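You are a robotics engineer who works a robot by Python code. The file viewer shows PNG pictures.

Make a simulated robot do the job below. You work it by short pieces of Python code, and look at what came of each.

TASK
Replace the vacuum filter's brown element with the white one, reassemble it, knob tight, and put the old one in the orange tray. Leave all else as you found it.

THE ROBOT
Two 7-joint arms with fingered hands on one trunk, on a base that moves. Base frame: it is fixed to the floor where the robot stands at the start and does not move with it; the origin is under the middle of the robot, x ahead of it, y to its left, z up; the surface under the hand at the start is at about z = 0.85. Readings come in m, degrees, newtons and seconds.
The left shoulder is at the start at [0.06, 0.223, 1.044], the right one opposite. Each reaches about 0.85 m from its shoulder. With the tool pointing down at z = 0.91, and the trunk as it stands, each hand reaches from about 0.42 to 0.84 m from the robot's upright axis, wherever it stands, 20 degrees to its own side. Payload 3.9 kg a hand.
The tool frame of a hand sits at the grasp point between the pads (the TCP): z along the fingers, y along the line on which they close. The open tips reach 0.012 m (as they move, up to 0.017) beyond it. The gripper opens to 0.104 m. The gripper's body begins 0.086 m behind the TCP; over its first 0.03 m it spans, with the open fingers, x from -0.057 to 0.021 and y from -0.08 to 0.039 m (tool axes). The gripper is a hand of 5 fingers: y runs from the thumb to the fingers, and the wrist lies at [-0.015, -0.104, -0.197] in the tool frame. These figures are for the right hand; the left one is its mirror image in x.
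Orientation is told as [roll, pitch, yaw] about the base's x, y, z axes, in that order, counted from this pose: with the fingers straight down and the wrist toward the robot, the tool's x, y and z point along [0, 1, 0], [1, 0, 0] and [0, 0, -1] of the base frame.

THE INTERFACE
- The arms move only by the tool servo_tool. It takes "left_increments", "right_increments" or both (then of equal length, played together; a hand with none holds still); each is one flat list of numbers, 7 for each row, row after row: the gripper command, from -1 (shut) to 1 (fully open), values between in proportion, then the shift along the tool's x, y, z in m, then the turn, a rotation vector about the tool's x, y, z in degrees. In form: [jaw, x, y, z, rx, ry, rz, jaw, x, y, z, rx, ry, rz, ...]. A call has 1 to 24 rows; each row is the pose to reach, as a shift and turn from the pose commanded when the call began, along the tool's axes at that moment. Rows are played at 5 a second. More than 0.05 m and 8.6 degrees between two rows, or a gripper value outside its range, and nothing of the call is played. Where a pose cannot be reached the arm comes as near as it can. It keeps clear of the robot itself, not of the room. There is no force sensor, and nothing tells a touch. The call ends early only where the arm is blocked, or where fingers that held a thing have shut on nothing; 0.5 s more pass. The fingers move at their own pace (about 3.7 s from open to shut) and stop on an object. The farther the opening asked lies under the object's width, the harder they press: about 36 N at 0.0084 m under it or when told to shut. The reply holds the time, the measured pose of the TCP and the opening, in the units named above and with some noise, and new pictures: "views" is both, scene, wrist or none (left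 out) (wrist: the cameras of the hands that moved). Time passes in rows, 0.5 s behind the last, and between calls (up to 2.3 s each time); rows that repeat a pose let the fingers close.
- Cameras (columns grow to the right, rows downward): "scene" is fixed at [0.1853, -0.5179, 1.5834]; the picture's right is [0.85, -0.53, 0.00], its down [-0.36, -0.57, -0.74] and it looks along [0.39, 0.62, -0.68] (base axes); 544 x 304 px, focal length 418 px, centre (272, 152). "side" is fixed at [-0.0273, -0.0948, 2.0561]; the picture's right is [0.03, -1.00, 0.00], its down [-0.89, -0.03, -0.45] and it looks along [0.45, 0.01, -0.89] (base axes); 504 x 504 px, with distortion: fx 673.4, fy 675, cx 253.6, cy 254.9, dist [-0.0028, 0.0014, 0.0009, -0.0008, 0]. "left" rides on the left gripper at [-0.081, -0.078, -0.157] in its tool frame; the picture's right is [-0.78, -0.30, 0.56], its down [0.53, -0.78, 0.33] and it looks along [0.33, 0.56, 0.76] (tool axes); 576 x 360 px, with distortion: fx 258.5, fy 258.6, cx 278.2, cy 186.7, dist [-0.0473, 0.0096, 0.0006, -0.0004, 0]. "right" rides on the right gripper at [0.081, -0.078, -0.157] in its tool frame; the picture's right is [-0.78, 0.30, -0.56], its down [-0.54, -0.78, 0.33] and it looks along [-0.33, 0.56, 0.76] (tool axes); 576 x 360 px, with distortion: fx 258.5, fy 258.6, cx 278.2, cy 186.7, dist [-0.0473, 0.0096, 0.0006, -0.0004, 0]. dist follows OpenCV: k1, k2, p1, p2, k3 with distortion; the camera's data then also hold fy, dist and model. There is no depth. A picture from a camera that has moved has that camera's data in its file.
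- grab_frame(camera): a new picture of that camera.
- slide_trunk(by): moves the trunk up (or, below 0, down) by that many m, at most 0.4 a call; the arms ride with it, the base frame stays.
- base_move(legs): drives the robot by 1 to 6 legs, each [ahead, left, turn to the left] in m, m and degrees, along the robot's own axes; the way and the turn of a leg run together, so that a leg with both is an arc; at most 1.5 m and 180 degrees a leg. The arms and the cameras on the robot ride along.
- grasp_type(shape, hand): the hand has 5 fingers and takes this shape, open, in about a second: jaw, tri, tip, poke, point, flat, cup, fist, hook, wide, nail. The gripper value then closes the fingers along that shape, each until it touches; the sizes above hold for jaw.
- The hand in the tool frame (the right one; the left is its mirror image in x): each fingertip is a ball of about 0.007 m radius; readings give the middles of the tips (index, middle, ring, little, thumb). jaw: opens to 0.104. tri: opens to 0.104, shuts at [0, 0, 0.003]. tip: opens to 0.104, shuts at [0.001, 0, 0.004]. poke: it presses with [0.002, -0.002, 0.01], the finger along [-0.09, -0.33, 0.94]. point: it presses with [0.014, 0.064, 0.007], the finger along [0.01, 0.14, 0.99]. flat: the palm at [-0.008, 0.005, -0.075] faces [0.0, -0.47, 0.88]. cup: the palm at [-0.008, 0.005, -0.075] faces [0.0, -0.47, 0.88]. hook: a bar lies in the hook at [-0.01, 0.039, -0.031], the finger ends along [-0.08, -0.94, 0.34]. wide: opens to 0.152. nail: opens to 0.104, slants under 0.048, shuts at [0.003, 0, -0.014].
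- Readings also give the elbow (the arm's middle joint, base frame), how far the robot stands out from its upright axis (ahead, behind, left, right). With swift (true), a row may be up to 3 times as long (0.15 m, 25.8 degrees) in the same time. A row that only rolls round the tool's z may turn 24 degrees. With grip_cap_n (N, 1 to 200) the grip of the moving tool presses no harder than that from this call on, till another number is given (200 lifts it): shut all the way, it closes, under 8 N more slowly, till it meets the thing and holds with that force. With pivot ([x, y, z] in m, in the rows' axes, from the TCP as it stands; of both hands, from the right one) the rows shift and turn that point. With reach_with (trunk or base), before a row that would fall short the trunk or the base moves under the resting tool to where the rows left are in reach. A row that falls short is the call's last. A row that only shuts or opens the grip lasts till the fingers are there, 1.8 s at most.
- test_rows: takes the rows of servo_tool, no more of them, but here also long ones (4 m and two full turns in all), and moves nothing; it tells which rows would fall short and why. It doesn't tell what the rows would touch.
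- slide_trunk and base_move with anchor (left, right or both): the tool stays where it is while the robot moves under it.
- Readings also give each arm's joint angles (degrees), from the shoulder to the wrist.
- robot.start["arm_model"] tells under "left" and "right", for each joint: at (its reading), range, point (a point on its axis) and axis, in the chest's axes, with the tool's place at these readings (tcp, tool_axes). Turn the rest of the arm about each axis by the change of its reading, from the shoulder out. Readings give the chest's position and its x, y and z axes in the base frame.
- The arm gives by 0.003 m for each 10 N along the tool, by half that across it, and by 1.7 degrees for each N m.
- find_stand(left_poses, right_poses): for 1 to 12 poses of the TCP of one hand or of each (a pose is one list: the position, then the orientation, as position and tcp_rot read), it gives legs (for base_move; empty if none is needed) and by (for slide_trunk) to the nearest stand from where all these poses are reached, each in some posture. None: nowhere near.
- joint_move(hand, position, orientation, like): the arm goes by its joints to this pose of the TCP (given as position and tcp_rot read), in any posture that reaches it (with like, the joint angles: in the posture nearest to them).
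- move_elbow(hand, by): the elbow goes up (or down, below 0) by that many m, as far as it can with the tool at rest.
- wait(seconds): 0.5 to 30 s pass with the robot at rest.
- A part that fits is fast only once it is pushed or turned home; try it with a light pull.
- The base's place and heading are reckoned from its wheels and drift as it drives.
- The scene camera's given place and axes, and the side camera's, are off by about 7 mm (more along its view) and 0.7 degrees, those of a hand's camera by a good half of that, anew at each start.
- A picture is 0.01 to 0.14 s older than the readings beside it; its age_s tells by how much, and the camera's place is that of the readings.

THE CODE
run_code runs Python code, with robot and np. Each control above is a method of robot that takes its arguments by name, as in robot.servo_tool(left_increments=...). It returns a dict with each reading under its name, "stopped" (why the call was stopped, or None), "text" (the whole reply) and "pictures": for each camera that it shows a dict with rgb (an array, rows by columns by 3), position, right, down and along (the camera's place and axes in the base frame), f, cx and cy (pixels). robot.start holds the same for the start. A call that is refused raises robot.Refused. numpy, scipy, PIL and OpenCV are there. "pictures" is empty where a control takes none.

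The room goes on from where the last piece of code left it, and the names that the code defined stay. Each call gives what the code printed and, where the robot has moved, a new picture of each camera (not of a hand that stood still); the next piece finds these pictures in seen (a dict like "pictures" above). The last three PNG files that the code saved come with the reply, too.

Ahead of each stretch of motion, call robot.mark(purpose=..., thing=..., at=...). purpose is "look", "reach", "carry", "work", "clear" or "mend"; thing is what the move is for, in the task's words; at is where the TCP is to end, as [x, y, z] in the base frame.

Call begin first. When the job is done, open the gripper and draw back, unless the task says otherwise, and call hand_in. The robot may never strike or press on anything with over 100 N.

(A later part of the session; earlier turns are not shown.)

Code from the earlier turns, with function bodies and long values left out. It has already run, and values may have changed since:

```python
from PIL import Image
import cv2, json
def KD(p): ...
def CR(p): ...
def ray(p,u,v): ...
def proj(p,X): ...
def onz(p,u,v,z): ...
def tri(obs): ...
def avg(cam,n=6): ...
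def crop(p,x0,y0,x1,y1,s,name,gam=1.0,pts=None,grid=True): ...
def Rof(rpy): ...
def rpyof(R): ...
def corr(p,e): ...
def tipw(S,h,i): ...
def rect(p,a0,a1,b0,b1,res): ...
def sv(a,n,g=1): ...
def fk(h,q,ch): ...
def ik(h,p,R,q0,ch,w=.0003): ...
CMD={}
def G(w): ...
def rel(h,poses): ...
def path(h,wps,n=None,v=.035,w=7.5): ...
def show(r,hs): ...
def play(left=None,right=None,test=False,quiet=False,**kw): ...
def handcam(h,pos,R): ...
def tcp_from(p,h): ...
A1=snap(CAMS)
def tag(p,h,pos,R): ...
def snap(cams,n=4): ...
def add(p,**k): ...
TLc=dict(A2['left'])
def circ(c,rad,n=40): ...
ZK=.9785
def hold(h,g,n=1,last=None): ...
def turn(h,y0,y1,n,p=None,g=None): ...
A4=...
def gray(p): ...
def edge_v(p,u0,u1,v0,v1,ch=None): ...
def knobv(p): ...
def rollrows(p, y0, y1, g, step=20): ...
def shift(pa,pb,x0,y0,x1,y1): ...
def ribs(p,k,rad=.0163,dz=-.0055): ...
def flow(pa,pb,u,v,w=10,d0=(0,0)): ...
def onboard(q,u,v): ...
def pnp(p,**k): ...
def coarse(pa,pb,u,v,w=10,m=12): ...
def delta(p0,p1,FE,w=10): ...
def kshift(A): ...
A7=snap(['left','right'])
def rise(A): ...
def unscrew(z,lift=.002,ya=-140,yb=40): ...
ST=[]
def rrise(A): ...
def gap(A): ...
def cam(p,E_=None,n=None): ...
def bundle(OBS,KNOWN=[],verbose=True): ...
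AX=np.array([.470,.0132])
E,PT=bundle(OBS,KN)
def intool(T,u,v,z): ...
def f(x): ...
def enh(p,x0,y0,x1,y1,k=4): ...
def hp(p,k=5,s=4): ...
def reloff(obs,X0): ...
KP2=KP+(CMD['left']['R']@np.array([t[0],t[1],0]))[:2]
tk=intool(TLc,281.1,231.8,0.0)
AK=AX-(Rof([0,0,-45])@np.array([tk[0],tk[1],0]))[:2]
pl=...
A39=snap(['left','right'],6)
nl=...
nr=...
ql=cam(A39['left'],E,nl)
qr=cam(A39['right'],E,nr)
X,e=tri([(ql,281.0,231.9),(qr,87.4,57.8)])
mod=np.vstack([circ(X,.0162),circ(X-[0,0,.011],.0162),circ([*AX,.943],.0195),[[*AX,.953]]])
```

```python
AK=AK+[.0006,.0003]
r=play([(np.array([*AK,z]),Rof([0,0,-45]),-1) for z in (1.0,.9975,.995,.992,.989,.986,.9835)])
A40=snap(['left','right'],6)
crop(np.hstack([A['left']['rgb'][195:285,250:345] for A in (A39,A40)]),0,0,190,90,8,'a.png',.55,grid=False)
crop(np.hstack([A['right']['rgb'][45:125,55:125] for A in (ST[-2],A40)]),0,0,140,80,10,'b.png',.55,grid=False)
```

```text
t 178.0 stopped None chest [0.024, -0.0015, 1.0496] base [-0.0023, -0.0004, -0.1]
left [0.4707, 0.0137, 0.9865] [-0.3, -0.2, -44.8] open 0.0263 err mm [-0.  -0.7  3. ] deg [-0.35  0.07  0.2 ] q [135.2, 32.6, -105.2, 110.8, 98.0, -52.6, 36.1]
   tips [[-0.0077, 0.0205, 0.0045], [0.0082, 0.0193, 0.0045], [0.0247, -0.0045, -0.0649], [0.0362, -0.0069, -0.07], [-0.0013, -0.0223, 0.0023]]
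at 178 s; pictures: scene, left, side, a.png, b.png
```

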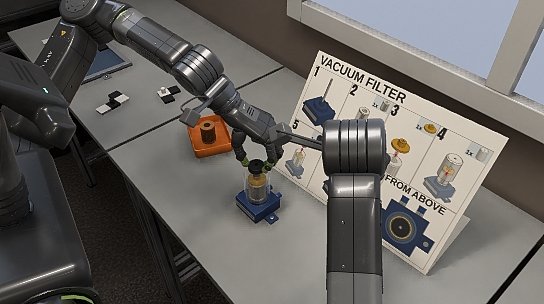

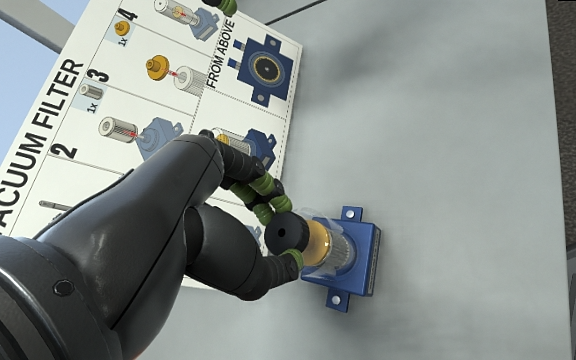

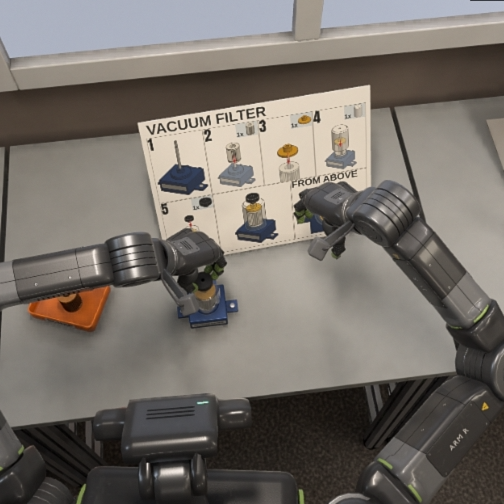

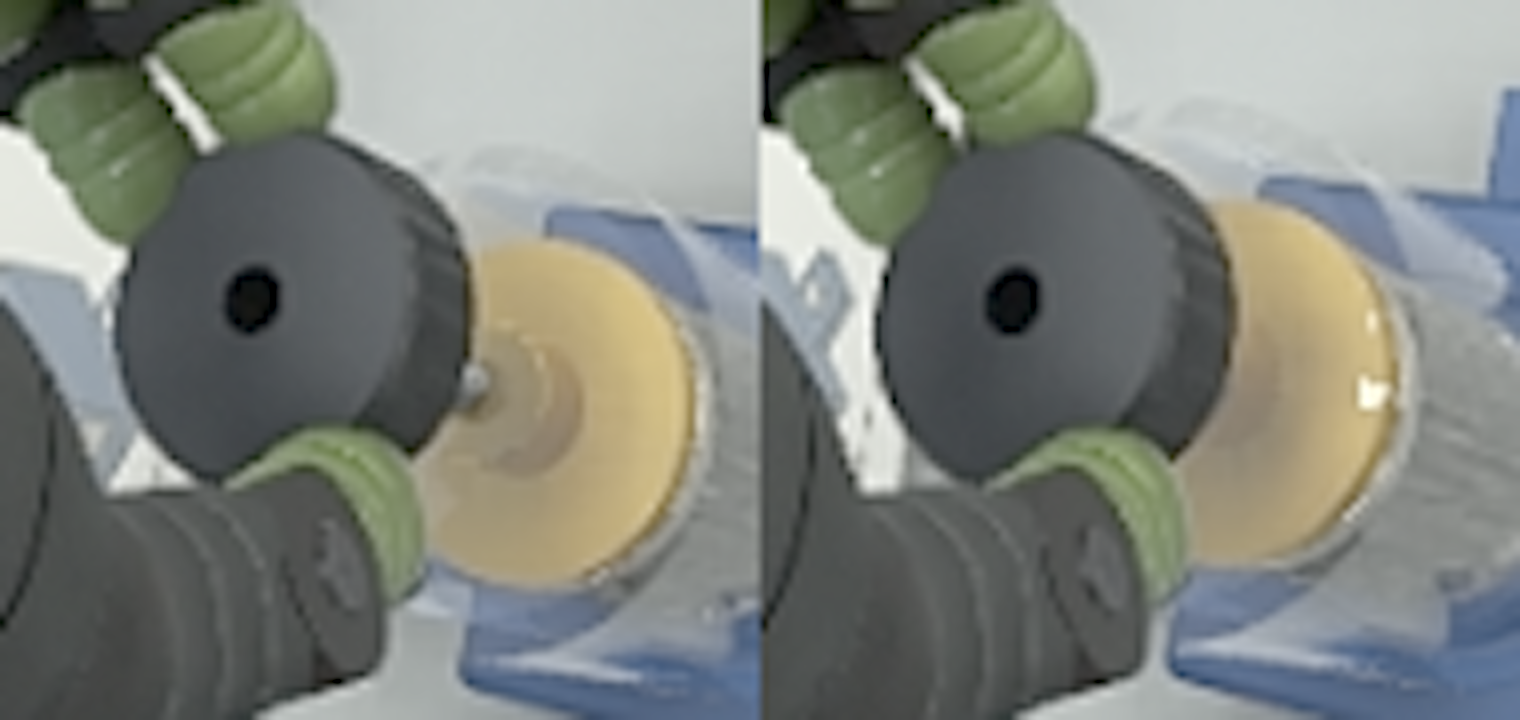

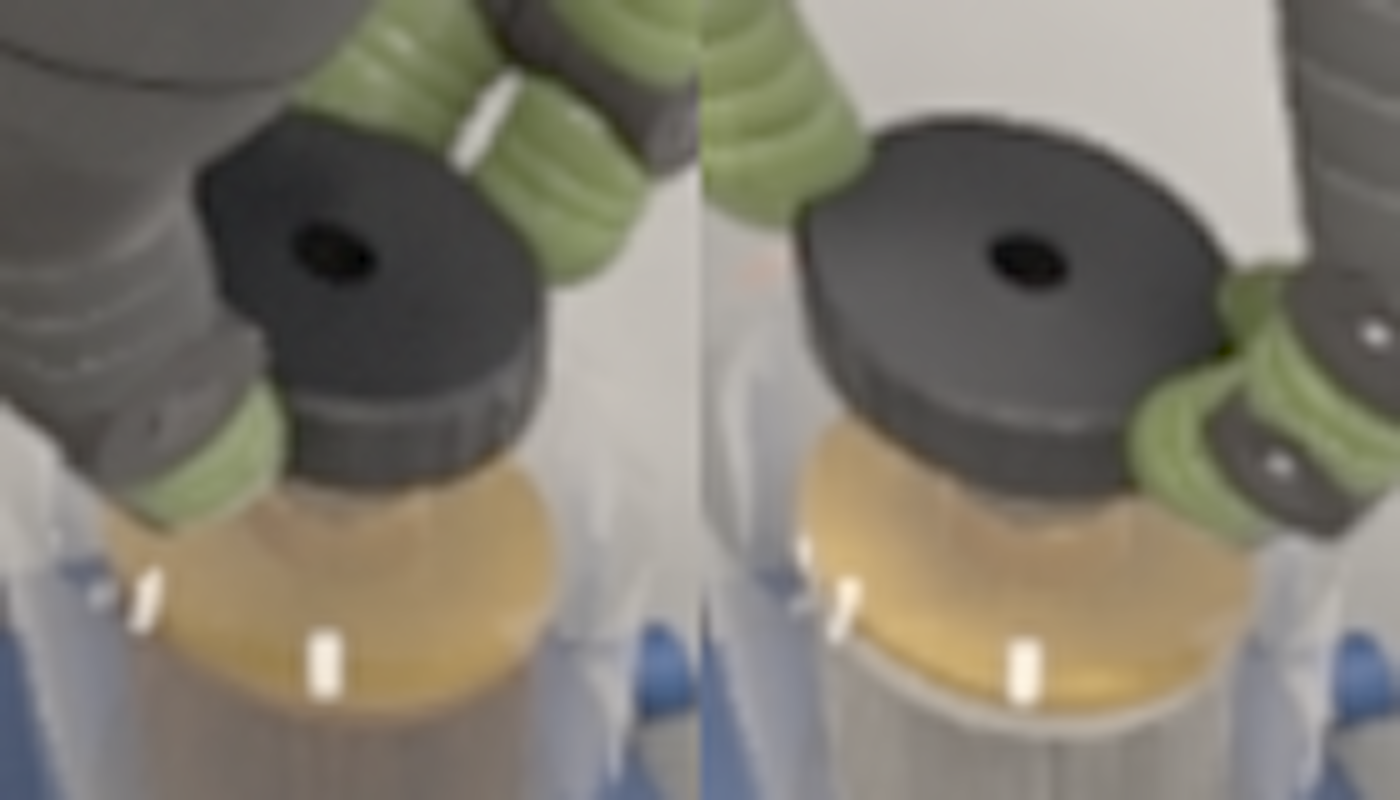

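```python
robot.mark(purpose='work',thing='knob',at=[*map(float,AX),ZK])
AX=np.array([.470,.0134]); go=G(.046)
pl=rollrows([*(AK+AX)/2,.982],-45,-140,-1,14)
z=ZK+.0038
pl+=hold('left',go,1,pl[-1])+rollrows([*AX,z],-140,40,go,19); pl+=hold('left',-1,1,pl[-1])
print(len(pl)); r=play(pl,grip_cap_n=14)
SS=[snap(['left','right'])]; rise(SS[-1])
def rr(A):
    p=A['right']; a=edge_v(p,90,101,86,101,0); s=shift(A4['right'],p,95,160,128,183); print('right cam: knob edge %.2f, camera shift %s, over start %.2f mm'%(a,s,(95.96-a+1.15*s[1])/.68))
for A in [A4,A7,ST[0],ST[-2],SS[-1]]: rr(A)
crop(np.hstack([A['right']['rgb'][45:125,55:125] for A in (ST[-2],SS[-1])]),0,0,140,80,10,'b.png',.55,grid=False)
```

```text
21
t 185.1 stopped None chest [0.023, -0.0009, 1.0505] base [-0.0023, -0.0004, -0.1]
left [0.4702, 0.0129, 0.984] [0.2, 0.0, 39.9] open 0.0273 err mm [ 0.2 -0.5  1.7] deg [ 0.15  0.13 -0.1 ] q [146.4, 5.3, -114.3, 100.1, 102.6, -88.2, 122.2]
   tips [[-0.0083, 0.0194, 0.0034], [0.009, 0.0205, 0.0044], [0.0255, -0.0073, -0.0611], [0.0355, -0.0065, -0.0674], [-0.0001, -0.0212, 0.0027]]
left 15 [-0.46 -0.02  3.59] [-0.06  0.63 -0.5 ] 0.32
knob rise since stroke 1: 3.63 mm resid [ 0.24 -0.69]
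right cam: knob edge 95.69, camera shift [0. 0. 1.], over start 0.39 mm
right cam: knob edge 95.57, camera shift [-0.25  0.44  0.98], over start 1.31 mm
right cam: knob edge 95.29, camera shift [0.05 0.16 0.99], over start 1.26 mm
right cam: knob edge 93.93, camera shift [-0.16  0.15  0.99], over start 3.24 mm
right cam: knob edge 94.75, camera shift [-0.11  0.64  0.98], over start 2.86 mm
at 185 s; pictures: scene, left, side, b.png
```

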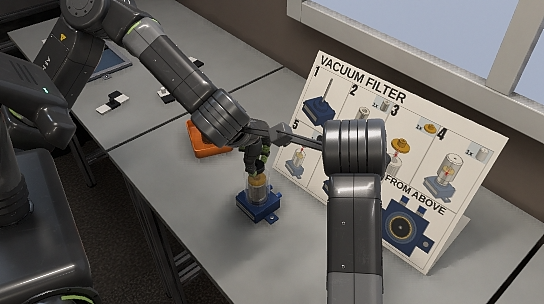

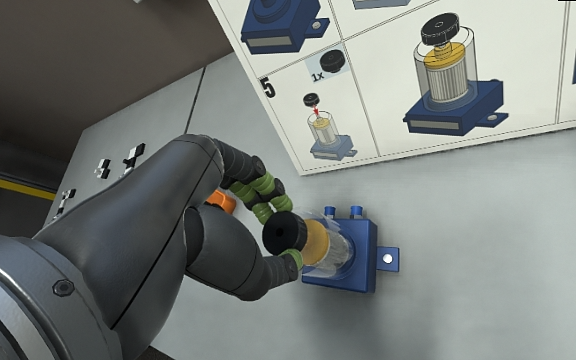

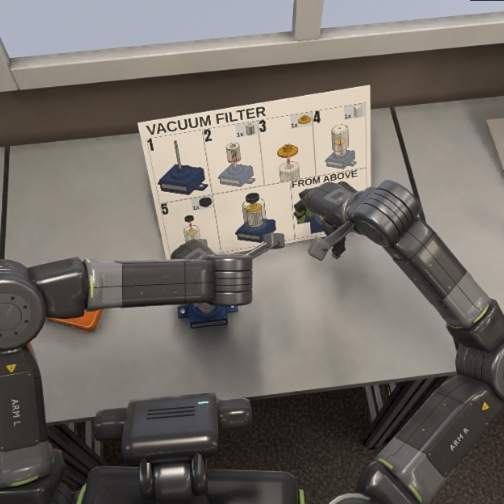

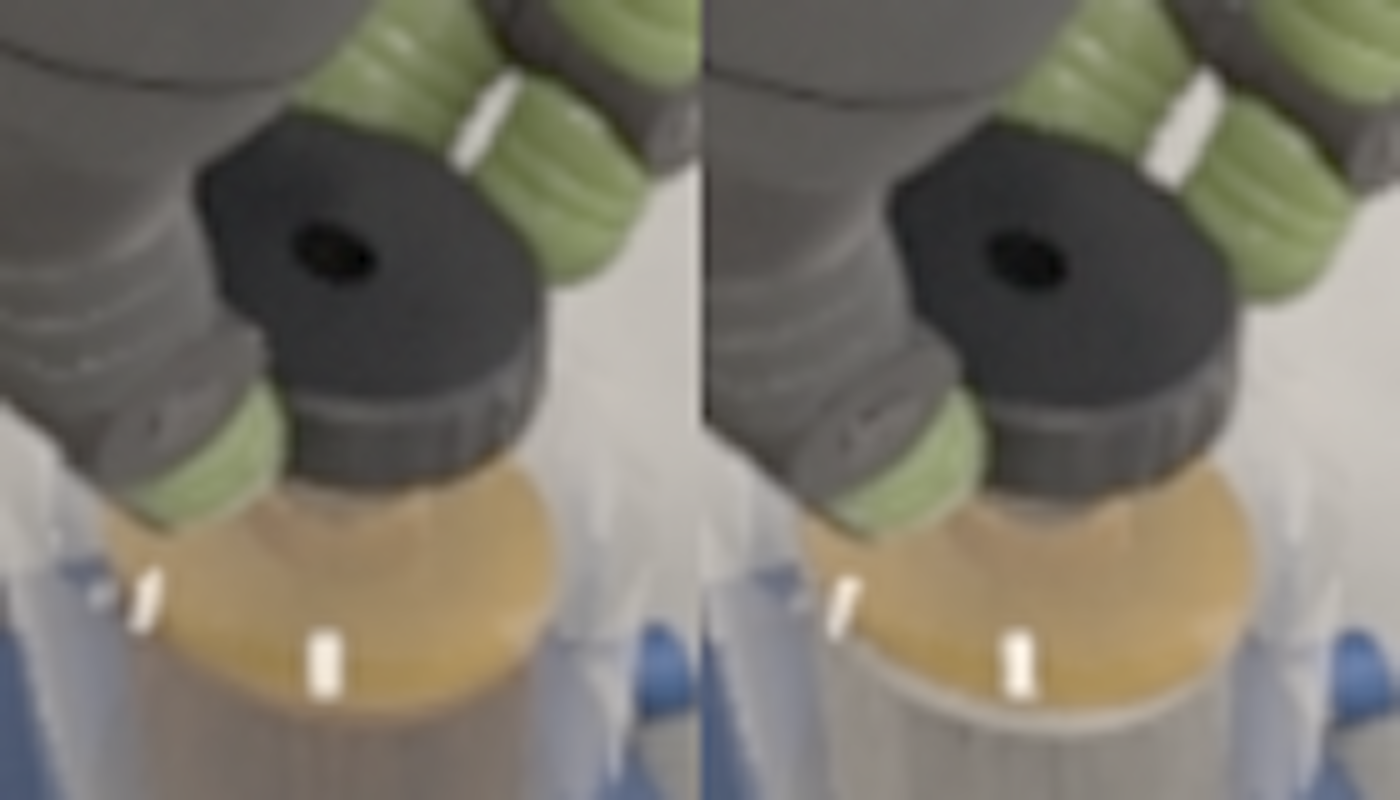

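```python
def screw(znext,cap=14):
    z=CMD['left']['p'][2]
    pl=rollrows([*AX,z-.001],40,-140,-1,19)
    pl+=hold('left',go,1,pl[-1])+rollrows([*AX,znext],-140,40,go,19); pl+=hold('left',-1,1,pl[-1])
    return play(pl,grip_cap_n=cap)
zr=3.5
for i in range(3):
    zr-=.5; r=screw(ZK+zr/1000)
    SS.append(snap(['left','right'])); rise(SS[-1]); rr(SS[-1])
    if r['stopped']: break
crop(np.hstack([A['right']['rgb'][45:125,55:125] for A in (SS[0],SS[-1])]),0,0,140,80,10,'b.png',.55,grid=False)
```

```text
t 193.3 stopped None chest [0.0228, -0.0009, 1.051] base [-0.0023, -0.0004, -0.1]
left [0.4688, 0.0134, 0.9842] [-0.2, -0.3, 40.0] open 0.0265 err mm [-1.2  0.   2.7] deg [ 0.04 -0.36 -0.  ] q [145.5, 5.6, -113.6, 100.3, 101.5, -88.9, 123.0]
   tips [[-0.0092, 0.0195, 0.0043], [0.0081, 0.0203, 0.0038], [0.0249, -0.0061, -0.064], [0.0356, -0.0074, -0.0694], [-0.0001, -0.0225, 0.0035]]
left 15 [0.3  0.07 2.44] [-0.15  0.22 -0.35] 0.29
knob rise since stroke 1: 2.95 mm resid [ 0.22 -0.6 ]
right cam: knob edge 94.97, camera shift [-0.11  0.66  0.98], over start 2.57 mm
t 201.0 stopped None chest [0.0229, -0.0014, 1.0504] base [-0.0023, -0.0004, -0.1]
left [0.4684, 0.0137, 0.984] [-0.1, -0.1, 39.9] open 0.0269 err mm [-1.6  0.3  3. ] deg [-0.01 -0.14 -0.1 ] q [145.9, 5.5, -114.2, 100.4, 102.0, -88.2, 122.8]
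   tips [[-0.0092, 0.0195, 0.0043], [0.0085, 0.0199, 0.0043], [0.0246, -0.007, -0.0603], [0.0358, -0.0083, -0.0673], [-0.0001, -0.0225, 0.0035]]
left 15 [-0.08  0.4   2.46] [-0.15  0.37 -0.41] 0.24
knob rise since stroke 1: 2.79 mm resid [ 0.39 -1.1 ]
right cam: knob edge 95.18, camera shift [-0.1   0.61  0.98], over start 2.18 mm
t 208.8 stopped None chest [0.0226, -0.0004, 1.0498] base [-0.0023, -0.0004, -0.1]
left [0.4688, 0.0142, 0.9835] [-0.1, 0.0, 39.9] open 0.0251 err mm [-1.2  0.8  3. ] deg [-0.08 -0.06 -0.1 ] q [145.1, 5.9, -113.4, 100.4, 101.3, -89.0, 122.9]
   tips [[-0.0087, 0.0185, 0.0039], [0.0087, 0.0197, 0.0039], [0.0234, -0.0067, -0.0605], [0.035, -0.0081, -0.0669], [-0.0001, -0.0225, 0.0035]]
left 15 [0.09 0.82 1.74] [-0.29  0.43 -0.41] 0.21
knob rise since stroke 1: 2.37 mm resid [ 0.46 -1.3 ]
right cam: knob edge 95.61, camera shift [-0.02  0.72  0.98], over start 1.73 mm
at 209 s; pictures: scene, side, b.png
```

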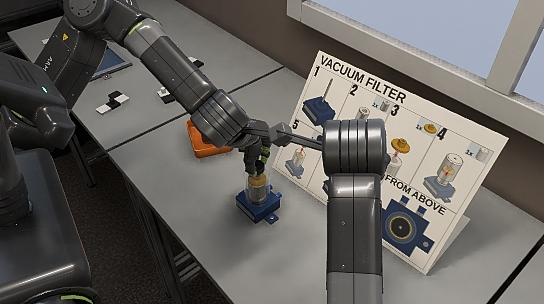

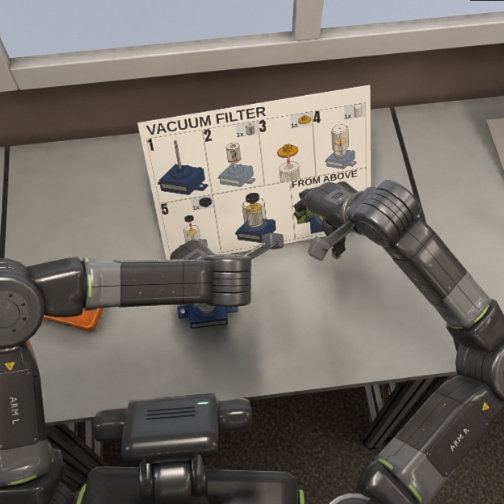

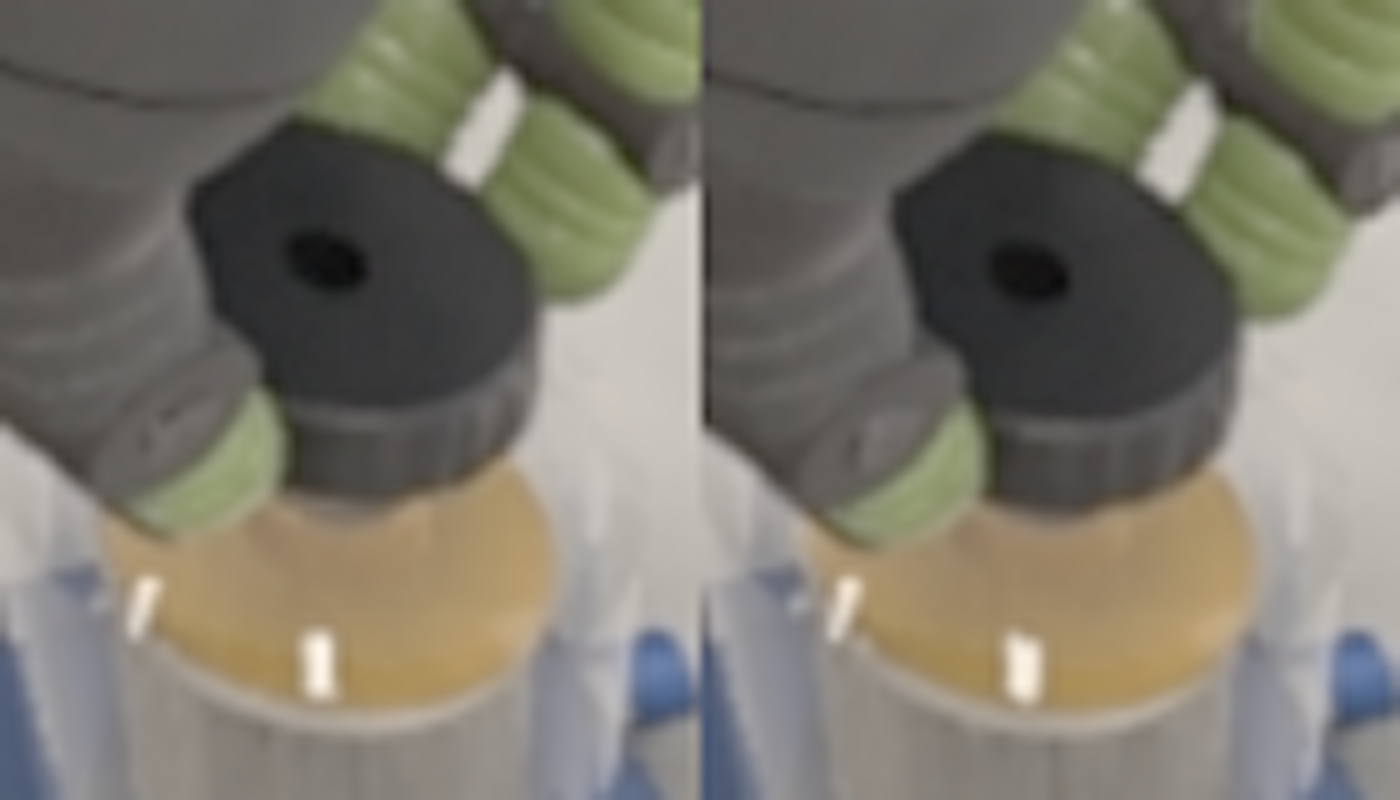

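```python
for i in range(3):
    zr-=.5; r=screw(ZK+zr/1000)
    SS.append(snap(['left','right'])); rise(SS[-1]); rr(SS[-1])
    if r['stopped']: break
crop(np.hstack([A['right']['rgb'][45:125,55:125] for A in (A4,SS[-1])]),0,0,140,80,10,'b.png',.55,grid=False)
```

```text
t 216.5 stopped None chest [0.0229, -0.0006, 1.0497] base [-0.0023, -0.0004, -0.1]
left [0.4704, 0.0128, 0.9812] [-0.1, -0.3, 39.9] open 0.0259 err mm [ 0.4 -0.6  1.2] deg [ 0.12 -0.29 -0.1 ] q [146.3, 5.3, -114.6, 100.7, 102.1, -87.8, 123.0]
   tips [[-0.0091, 0.0201, 0.0039], [0.0092, 0.0193, 0.0041], [0.0234, -0.0067, -0.0605], [0.0365, -0.0077, -0.0669], [-0.0001, -0.0225, 0.0035]]
left 15 [-0.37  0.24  0.89] [-0.09  0.2  -0.44] 7.91
knob rise since stroke 1: 1.55 mm resid [ 0.3  -0.81]
right cam: knob edge 95.60, camera shift [-0.14  0.59  0.98], over start 1.53 mm
t 224.1 stopped None chest [0.023, -0.0005, 1.0497] base [-0.0023, -0.0004, -0.1]
left [0.4705, 0.013, 0.9809] [-0.1, 0.0, 39.8] open 0.0258 err mm [ 0.5 -0.4  1.4] deg [-0.08 -0.06 -0.2 ] q [145.4, 5.8, -113.6, 100.7, 101.4, -88.6, 123.1]
   tips [[-0.0092, 0.0194, 0.0042], [0.0092, 0.0193, 0.0041], [0.0236, -0.0068, -0.0599], [0.0361, -0.0067, -0.0662], [-0.0001, -0.0225, 0.0035]]
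left 15 [-0.29  0.37  0.61] [-0.38  0.39 -0.48] 0.25
knob rise since stroke 1: 1.38 mm resid [ 0.45 -1.24]
right cam: knob edge 95.77, camera shift [-0.17  0.6   0.98], over start 1.29 mm
t 231.8 stopped None chest [0.0226, -0.0007, 1.0503] base [-0.0023, -0.0004, -0.1]
left [0.4699, 0.0129, 0.981] [-0.1, 0.0, 40.0] open 0.0274 err mm [-0.1 -0.5  2. ] deg [-0.08 -0.06 -0.  ] q [145.4, 5.8, -113.8, 100.7, 101.6, -88.4, 123.1]
   tips [[-0.009, 0.0202, 0.0036], [0.0092, 0.0193, 0.0041], [0.0232, -0.0079, -0.0617], [0.0361, -0.0067, -0.0662], [-0.0005, -0.0207, 0.003]]
left 15 [-0.89  0.31  0.74] [-0.31  0.5  -0.43] 0.26
knob rise since stroke 1: 0.77 mm resid [ 0.26 -0.72]
right cam: knob edge 95.92, camera shift [-0.16  0.54  0.98], over start 0.97 mm
at 232 s; pictures: scene, side, b.png
```

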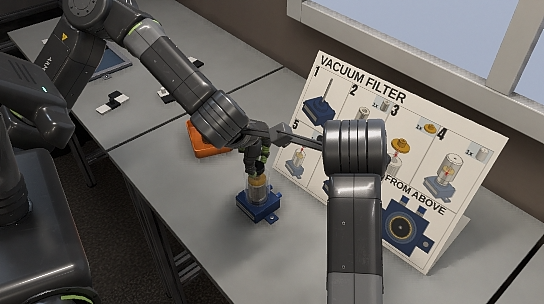

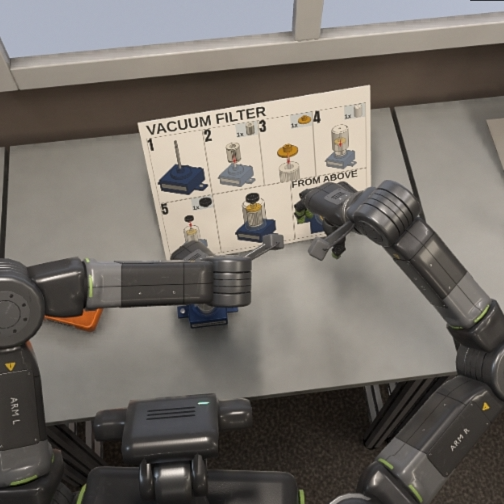

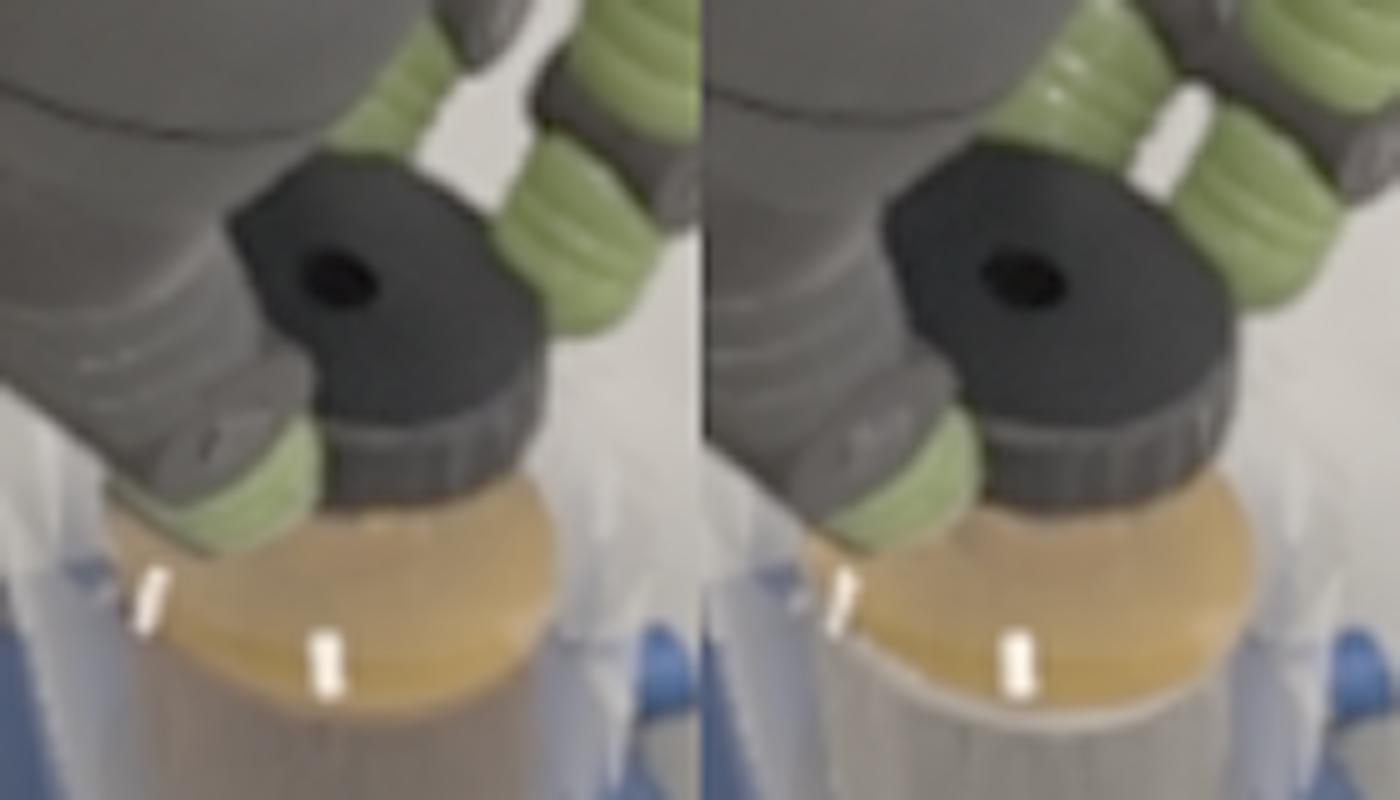

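```python
r=screw(ZK-.0003)
SS.append(snap(['left','right'],8)); rise(SS[-1]); rr(SS[-1])
def twist(r):
    t=np.array(r['left_fingertips']); d=(t[0]+t[1])/2-t[4]; return round(float(np.degrees(np.arctan2(d[0],d[1]))),1)
print('twist',twist(r))
if not r['stopped']:
    r=play(turn('left',40,-42.5,7,[*AX,ZK-.001]),grip_cap_n=28); print('twist',twist(r))
    T1=snap(['left','right'],8)
    crop(np.clip(np.hstack([A['left']['rgb'][190:280,245:325] for A in (SS[-1],T1)])*1.6,0,255),0,0,160,90,9,'a.png',.7,grid=False)
    crop(np.hstack([A['right']['rgb'][45:125,55:125] for A in (A1,T1)]),0,0,140,80,10,'b.png',.55,grid=False); rr(T1)
```

```text
t 239.6 stopped None chest [0.0227, -0.0007, 1.05] base [-0.0023, -0.0004, -0.1]
left [0.4694, 0.0137, 0.9793] [0.1, -0.1, 40.1] open 0.0252 err mm [-0.6  0.3  1.1] deg [ 0.14 -0.01  0.1 ] q [145.3, 5.5, -113.9, 100.7, 101.6, -88.6, 123.3]
   tips [[-0.009, 0.0202, 0.0036], [0.0092, 0.0193, 0.0041], [0.0247, -0.0075, -0.0598], [0.0361, -0.0065, -0.0669], [0.001, -0.0219, 0.0029]]
left 15 [-0.75  0.59 -0.99] [ 0.02  0.46 -0.26] 11.94
knob rise since stroke 1: 0.15 mm resid [ 0.21 -0.58]
right cam: knob edge 96.26, camera shift [-0.17  0.56  0.98], over start 0.50 mm
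twist -1.2
t 242.0 stopped None chest [0.0239, -0.0011, 1.0496] base [-0.0023, -0.0004, -0.1]
left [0.4702, 0.0136, 0.9792] [0.2, 0.1, -42.2] open 0.0216 err mm [0.2 0.2 1.7] deg [ 0.22 -0.06  0.3 ] q [133.8, 32.3, -104.2, 111.9, 94.3, -54.3, 41.1]
   tips [[-0.0098, 0.0186, 0.0035], [0.0079, 0.019, 0.0027], [0.0248, -0.0035, -0.0651], [0.0364, -0.0049, -0.07], [0.0002, -0.0209, 0.0034]]
twist -1.7
right cam: knob edge 94.88, camera shift [0.15 0.85 0.98], over start 3.02 mm
at 242 s; pictures: scene, left, side, a.png, b.png
```

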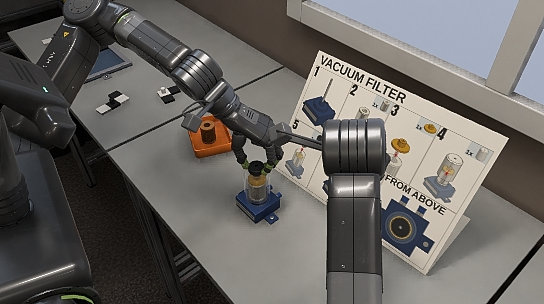

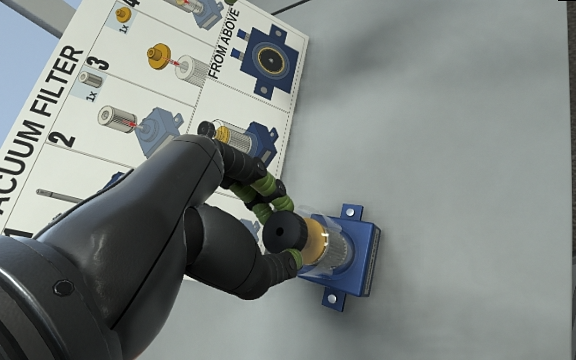

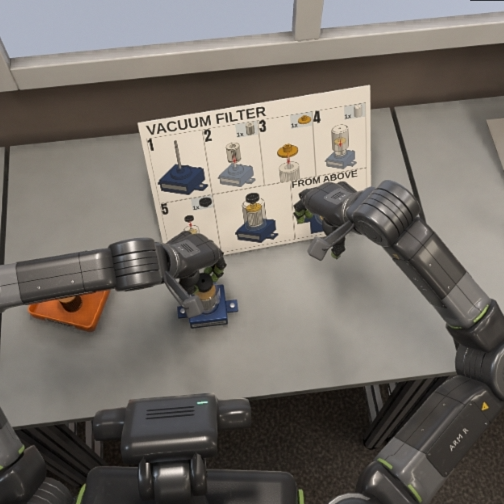

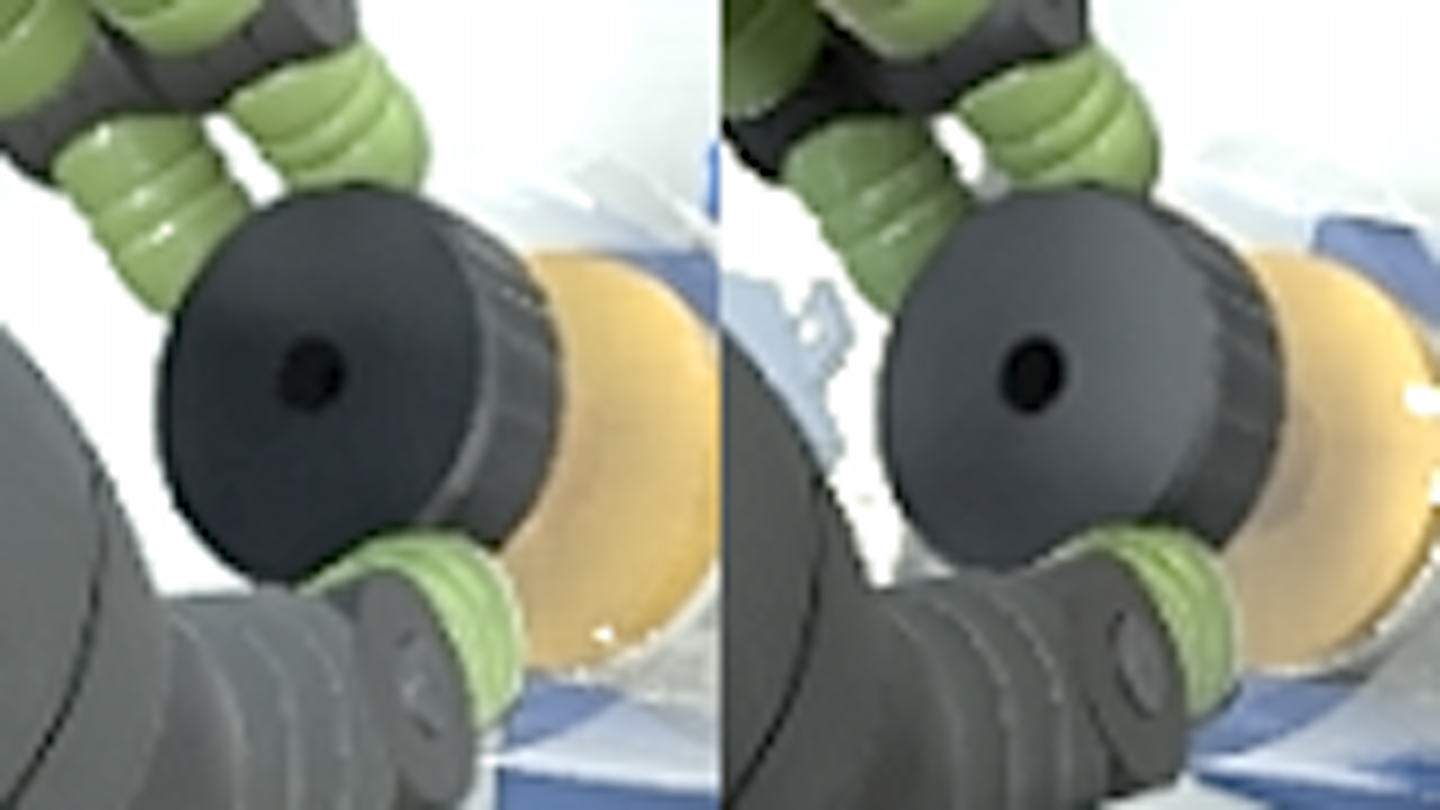

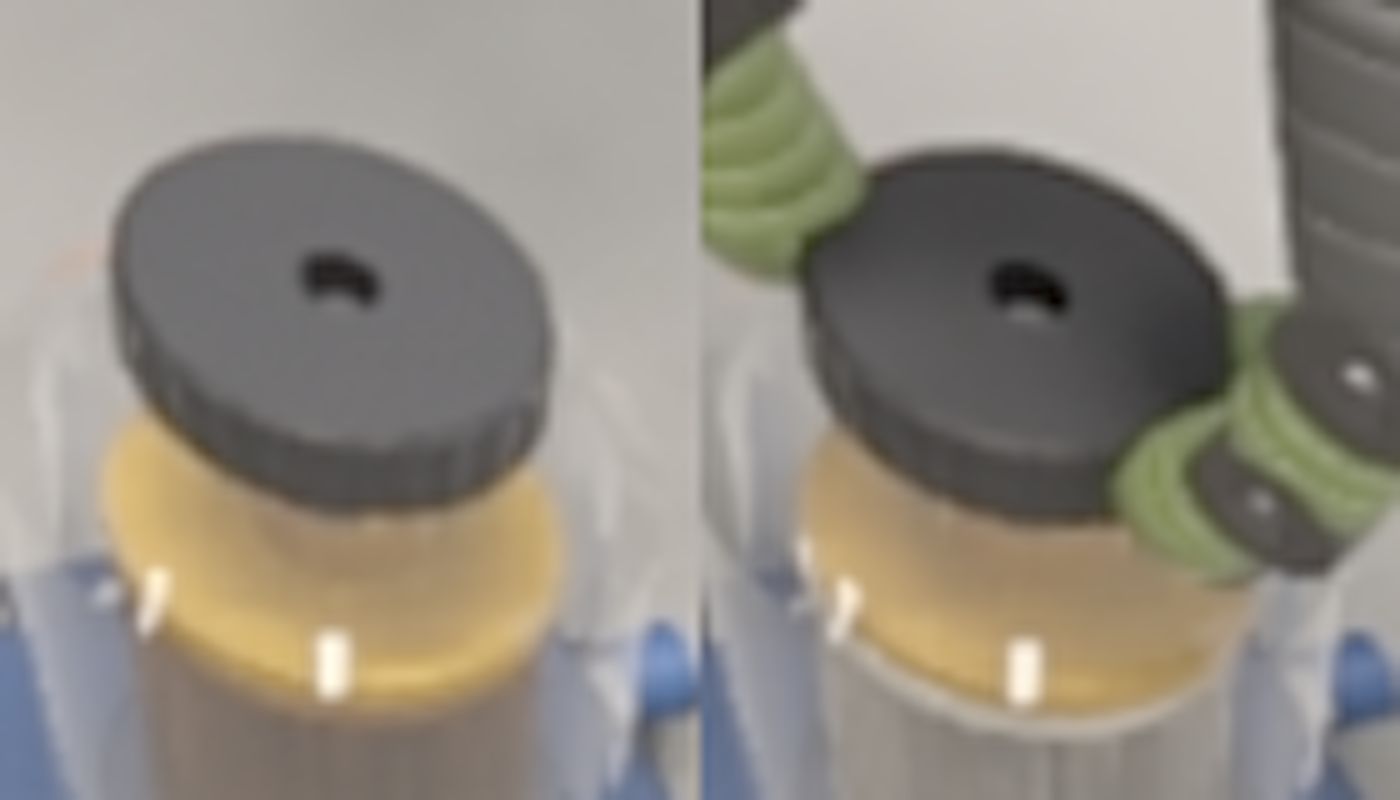

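```python
r=play(turn('left',-42.5,-95,6,[*AX,ZK-.001])); print('twist',twist(r))
T2=snap(['left','right'],8)
crop(np.clip(np.hstack([A['left']['rgb'][190:280,245:325] for A in (T1,T2)])*1.6,0,255),0,0,160,90,9,'a.png',.7,grid=False)
```

```text
t 243.6 stopped None chest [0.0244, 0.0002, 1.0518] base [-0.0023, -0.0004, -0.1]
left [0.47, 0.0134, 0.9791] [-0.1, -0.2, -94.7] open 0.0217 err mm [0.  0.  1.6] deg [-0.19  0.12  0.3 ] q [115.9, 31.1, -88.0, 93.1, 124.1, -67.6, -33.9]
   tips [[-0.0101, 0.0176, 0.0037], [0.0099, 0.0187, 0.0029], [0.0248, -0.0035, -0.0651], [0.0364, -0.0049, -0.07], [0.0002, -0.0209, 0.0034]]
twist -0.4
at 244 s; pictures: scene, left, side, a.png
```

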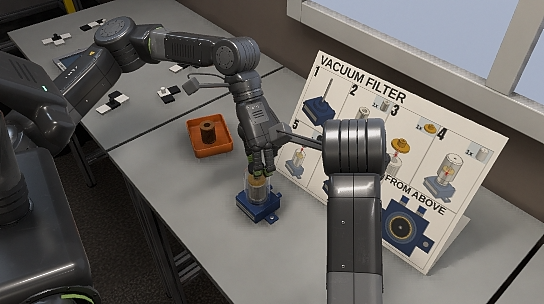

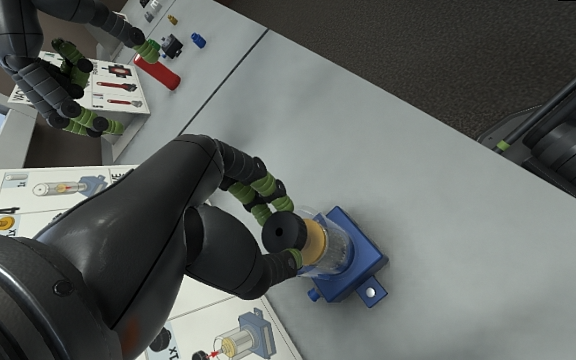

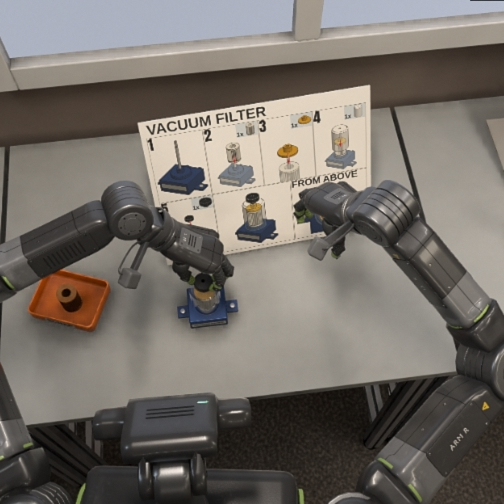

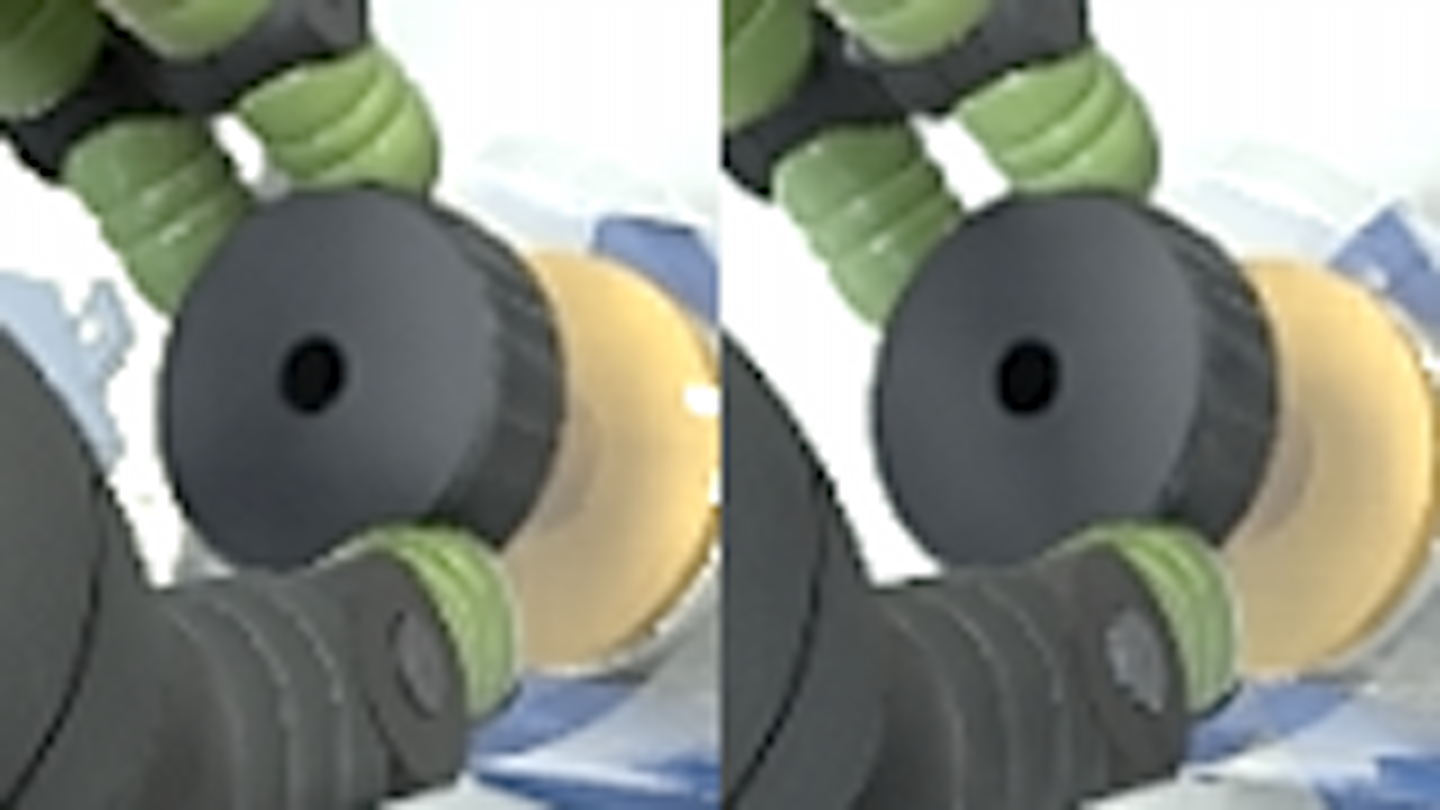

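```python
r=play(turn('left',-95,-147.5,6,[*AX,ZK-.001])); print('twist',twist(r))
T3=snap(['left','right'],8)
crop(np.clip(np.hstack([A['left']['rgb'][190:280,245:325] for A in (T2,T3)])*1.6,0,255),0,0,160,90,9,'a.png',.7,grid=False)
def hole(p):
    g=gray(p)[224:241,271:289]; w=np.clip(np.median(g)*.6-g,0,None); v,u=np.mgrid[224:241,271:289]; return (w*u).sum()/w.sum(),(w*v).sum()/w.sum()
def ribplot(As,name):
    im=np.full((180*len(As),1220,3),255,np.uint8); q=cam(TLc)
    for i,A in enumerate(As):
        p=A['left']; k=intool(TLc,*hole(p),-.0015); a=np.arange(164,285,1.); V=[]
        for d in np.linspace(.004,.0085,6):
            X=k+np.c_[.016*np.cos(np.radians(a)),.016*np.sin(np.radians(a)),0*a+d]; uv=proj(q,X).astype(np.float32)
            V.append(cv2.remap(gray(p),uv[None,:,0],uv[None,:,1],cv2.INTER_CUBIC)[0])
        v=np.mean(V,0); from scipy.ndimage import uniform_filter1d; v=v-uniform_filter1d(v,15)
        cv2.polylines(im,[np.c_[np.arange(len(a))*10,90+180*i-np.clip(v*15,-85,85)].astype(np.int32)],False,(0,0,200),1)
    for x in range(0,1220,150): cv2.line(im,(x,0),(x,2000),(200,200,200),1)
    Image.fromarray(im).save(name)
ribplot([SS[-1],T1,T2,T3],'b.png')
```

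```text
t 245.1 stopped None chest [0.0247, -0.0027, 1.0502] base [-0.0023, -0.0004, -0.1]
left [0.4701, 0.0117, 0.9797] [0.3, -0.1, -147.2] open 0.0215 err mm [ 0.1 -1.7  2.2] deg [-0.31 -0.08  0.3 ] q [110.6, 14.7, -81.6, 68.1, 133.4, -102.0, -83.8]
   tips [[-0.0098, 0.019, 0.004], [0.0091, 0.0168, 0.0026], [0.0248, -0.0035, -0.0651], [0.0364, -0.0049, -0.07], [-0.0054, -0.0208, 0.0027]]
twist 7.4
at 245 s; pictures: scene, left, side, a.png, b.png
```

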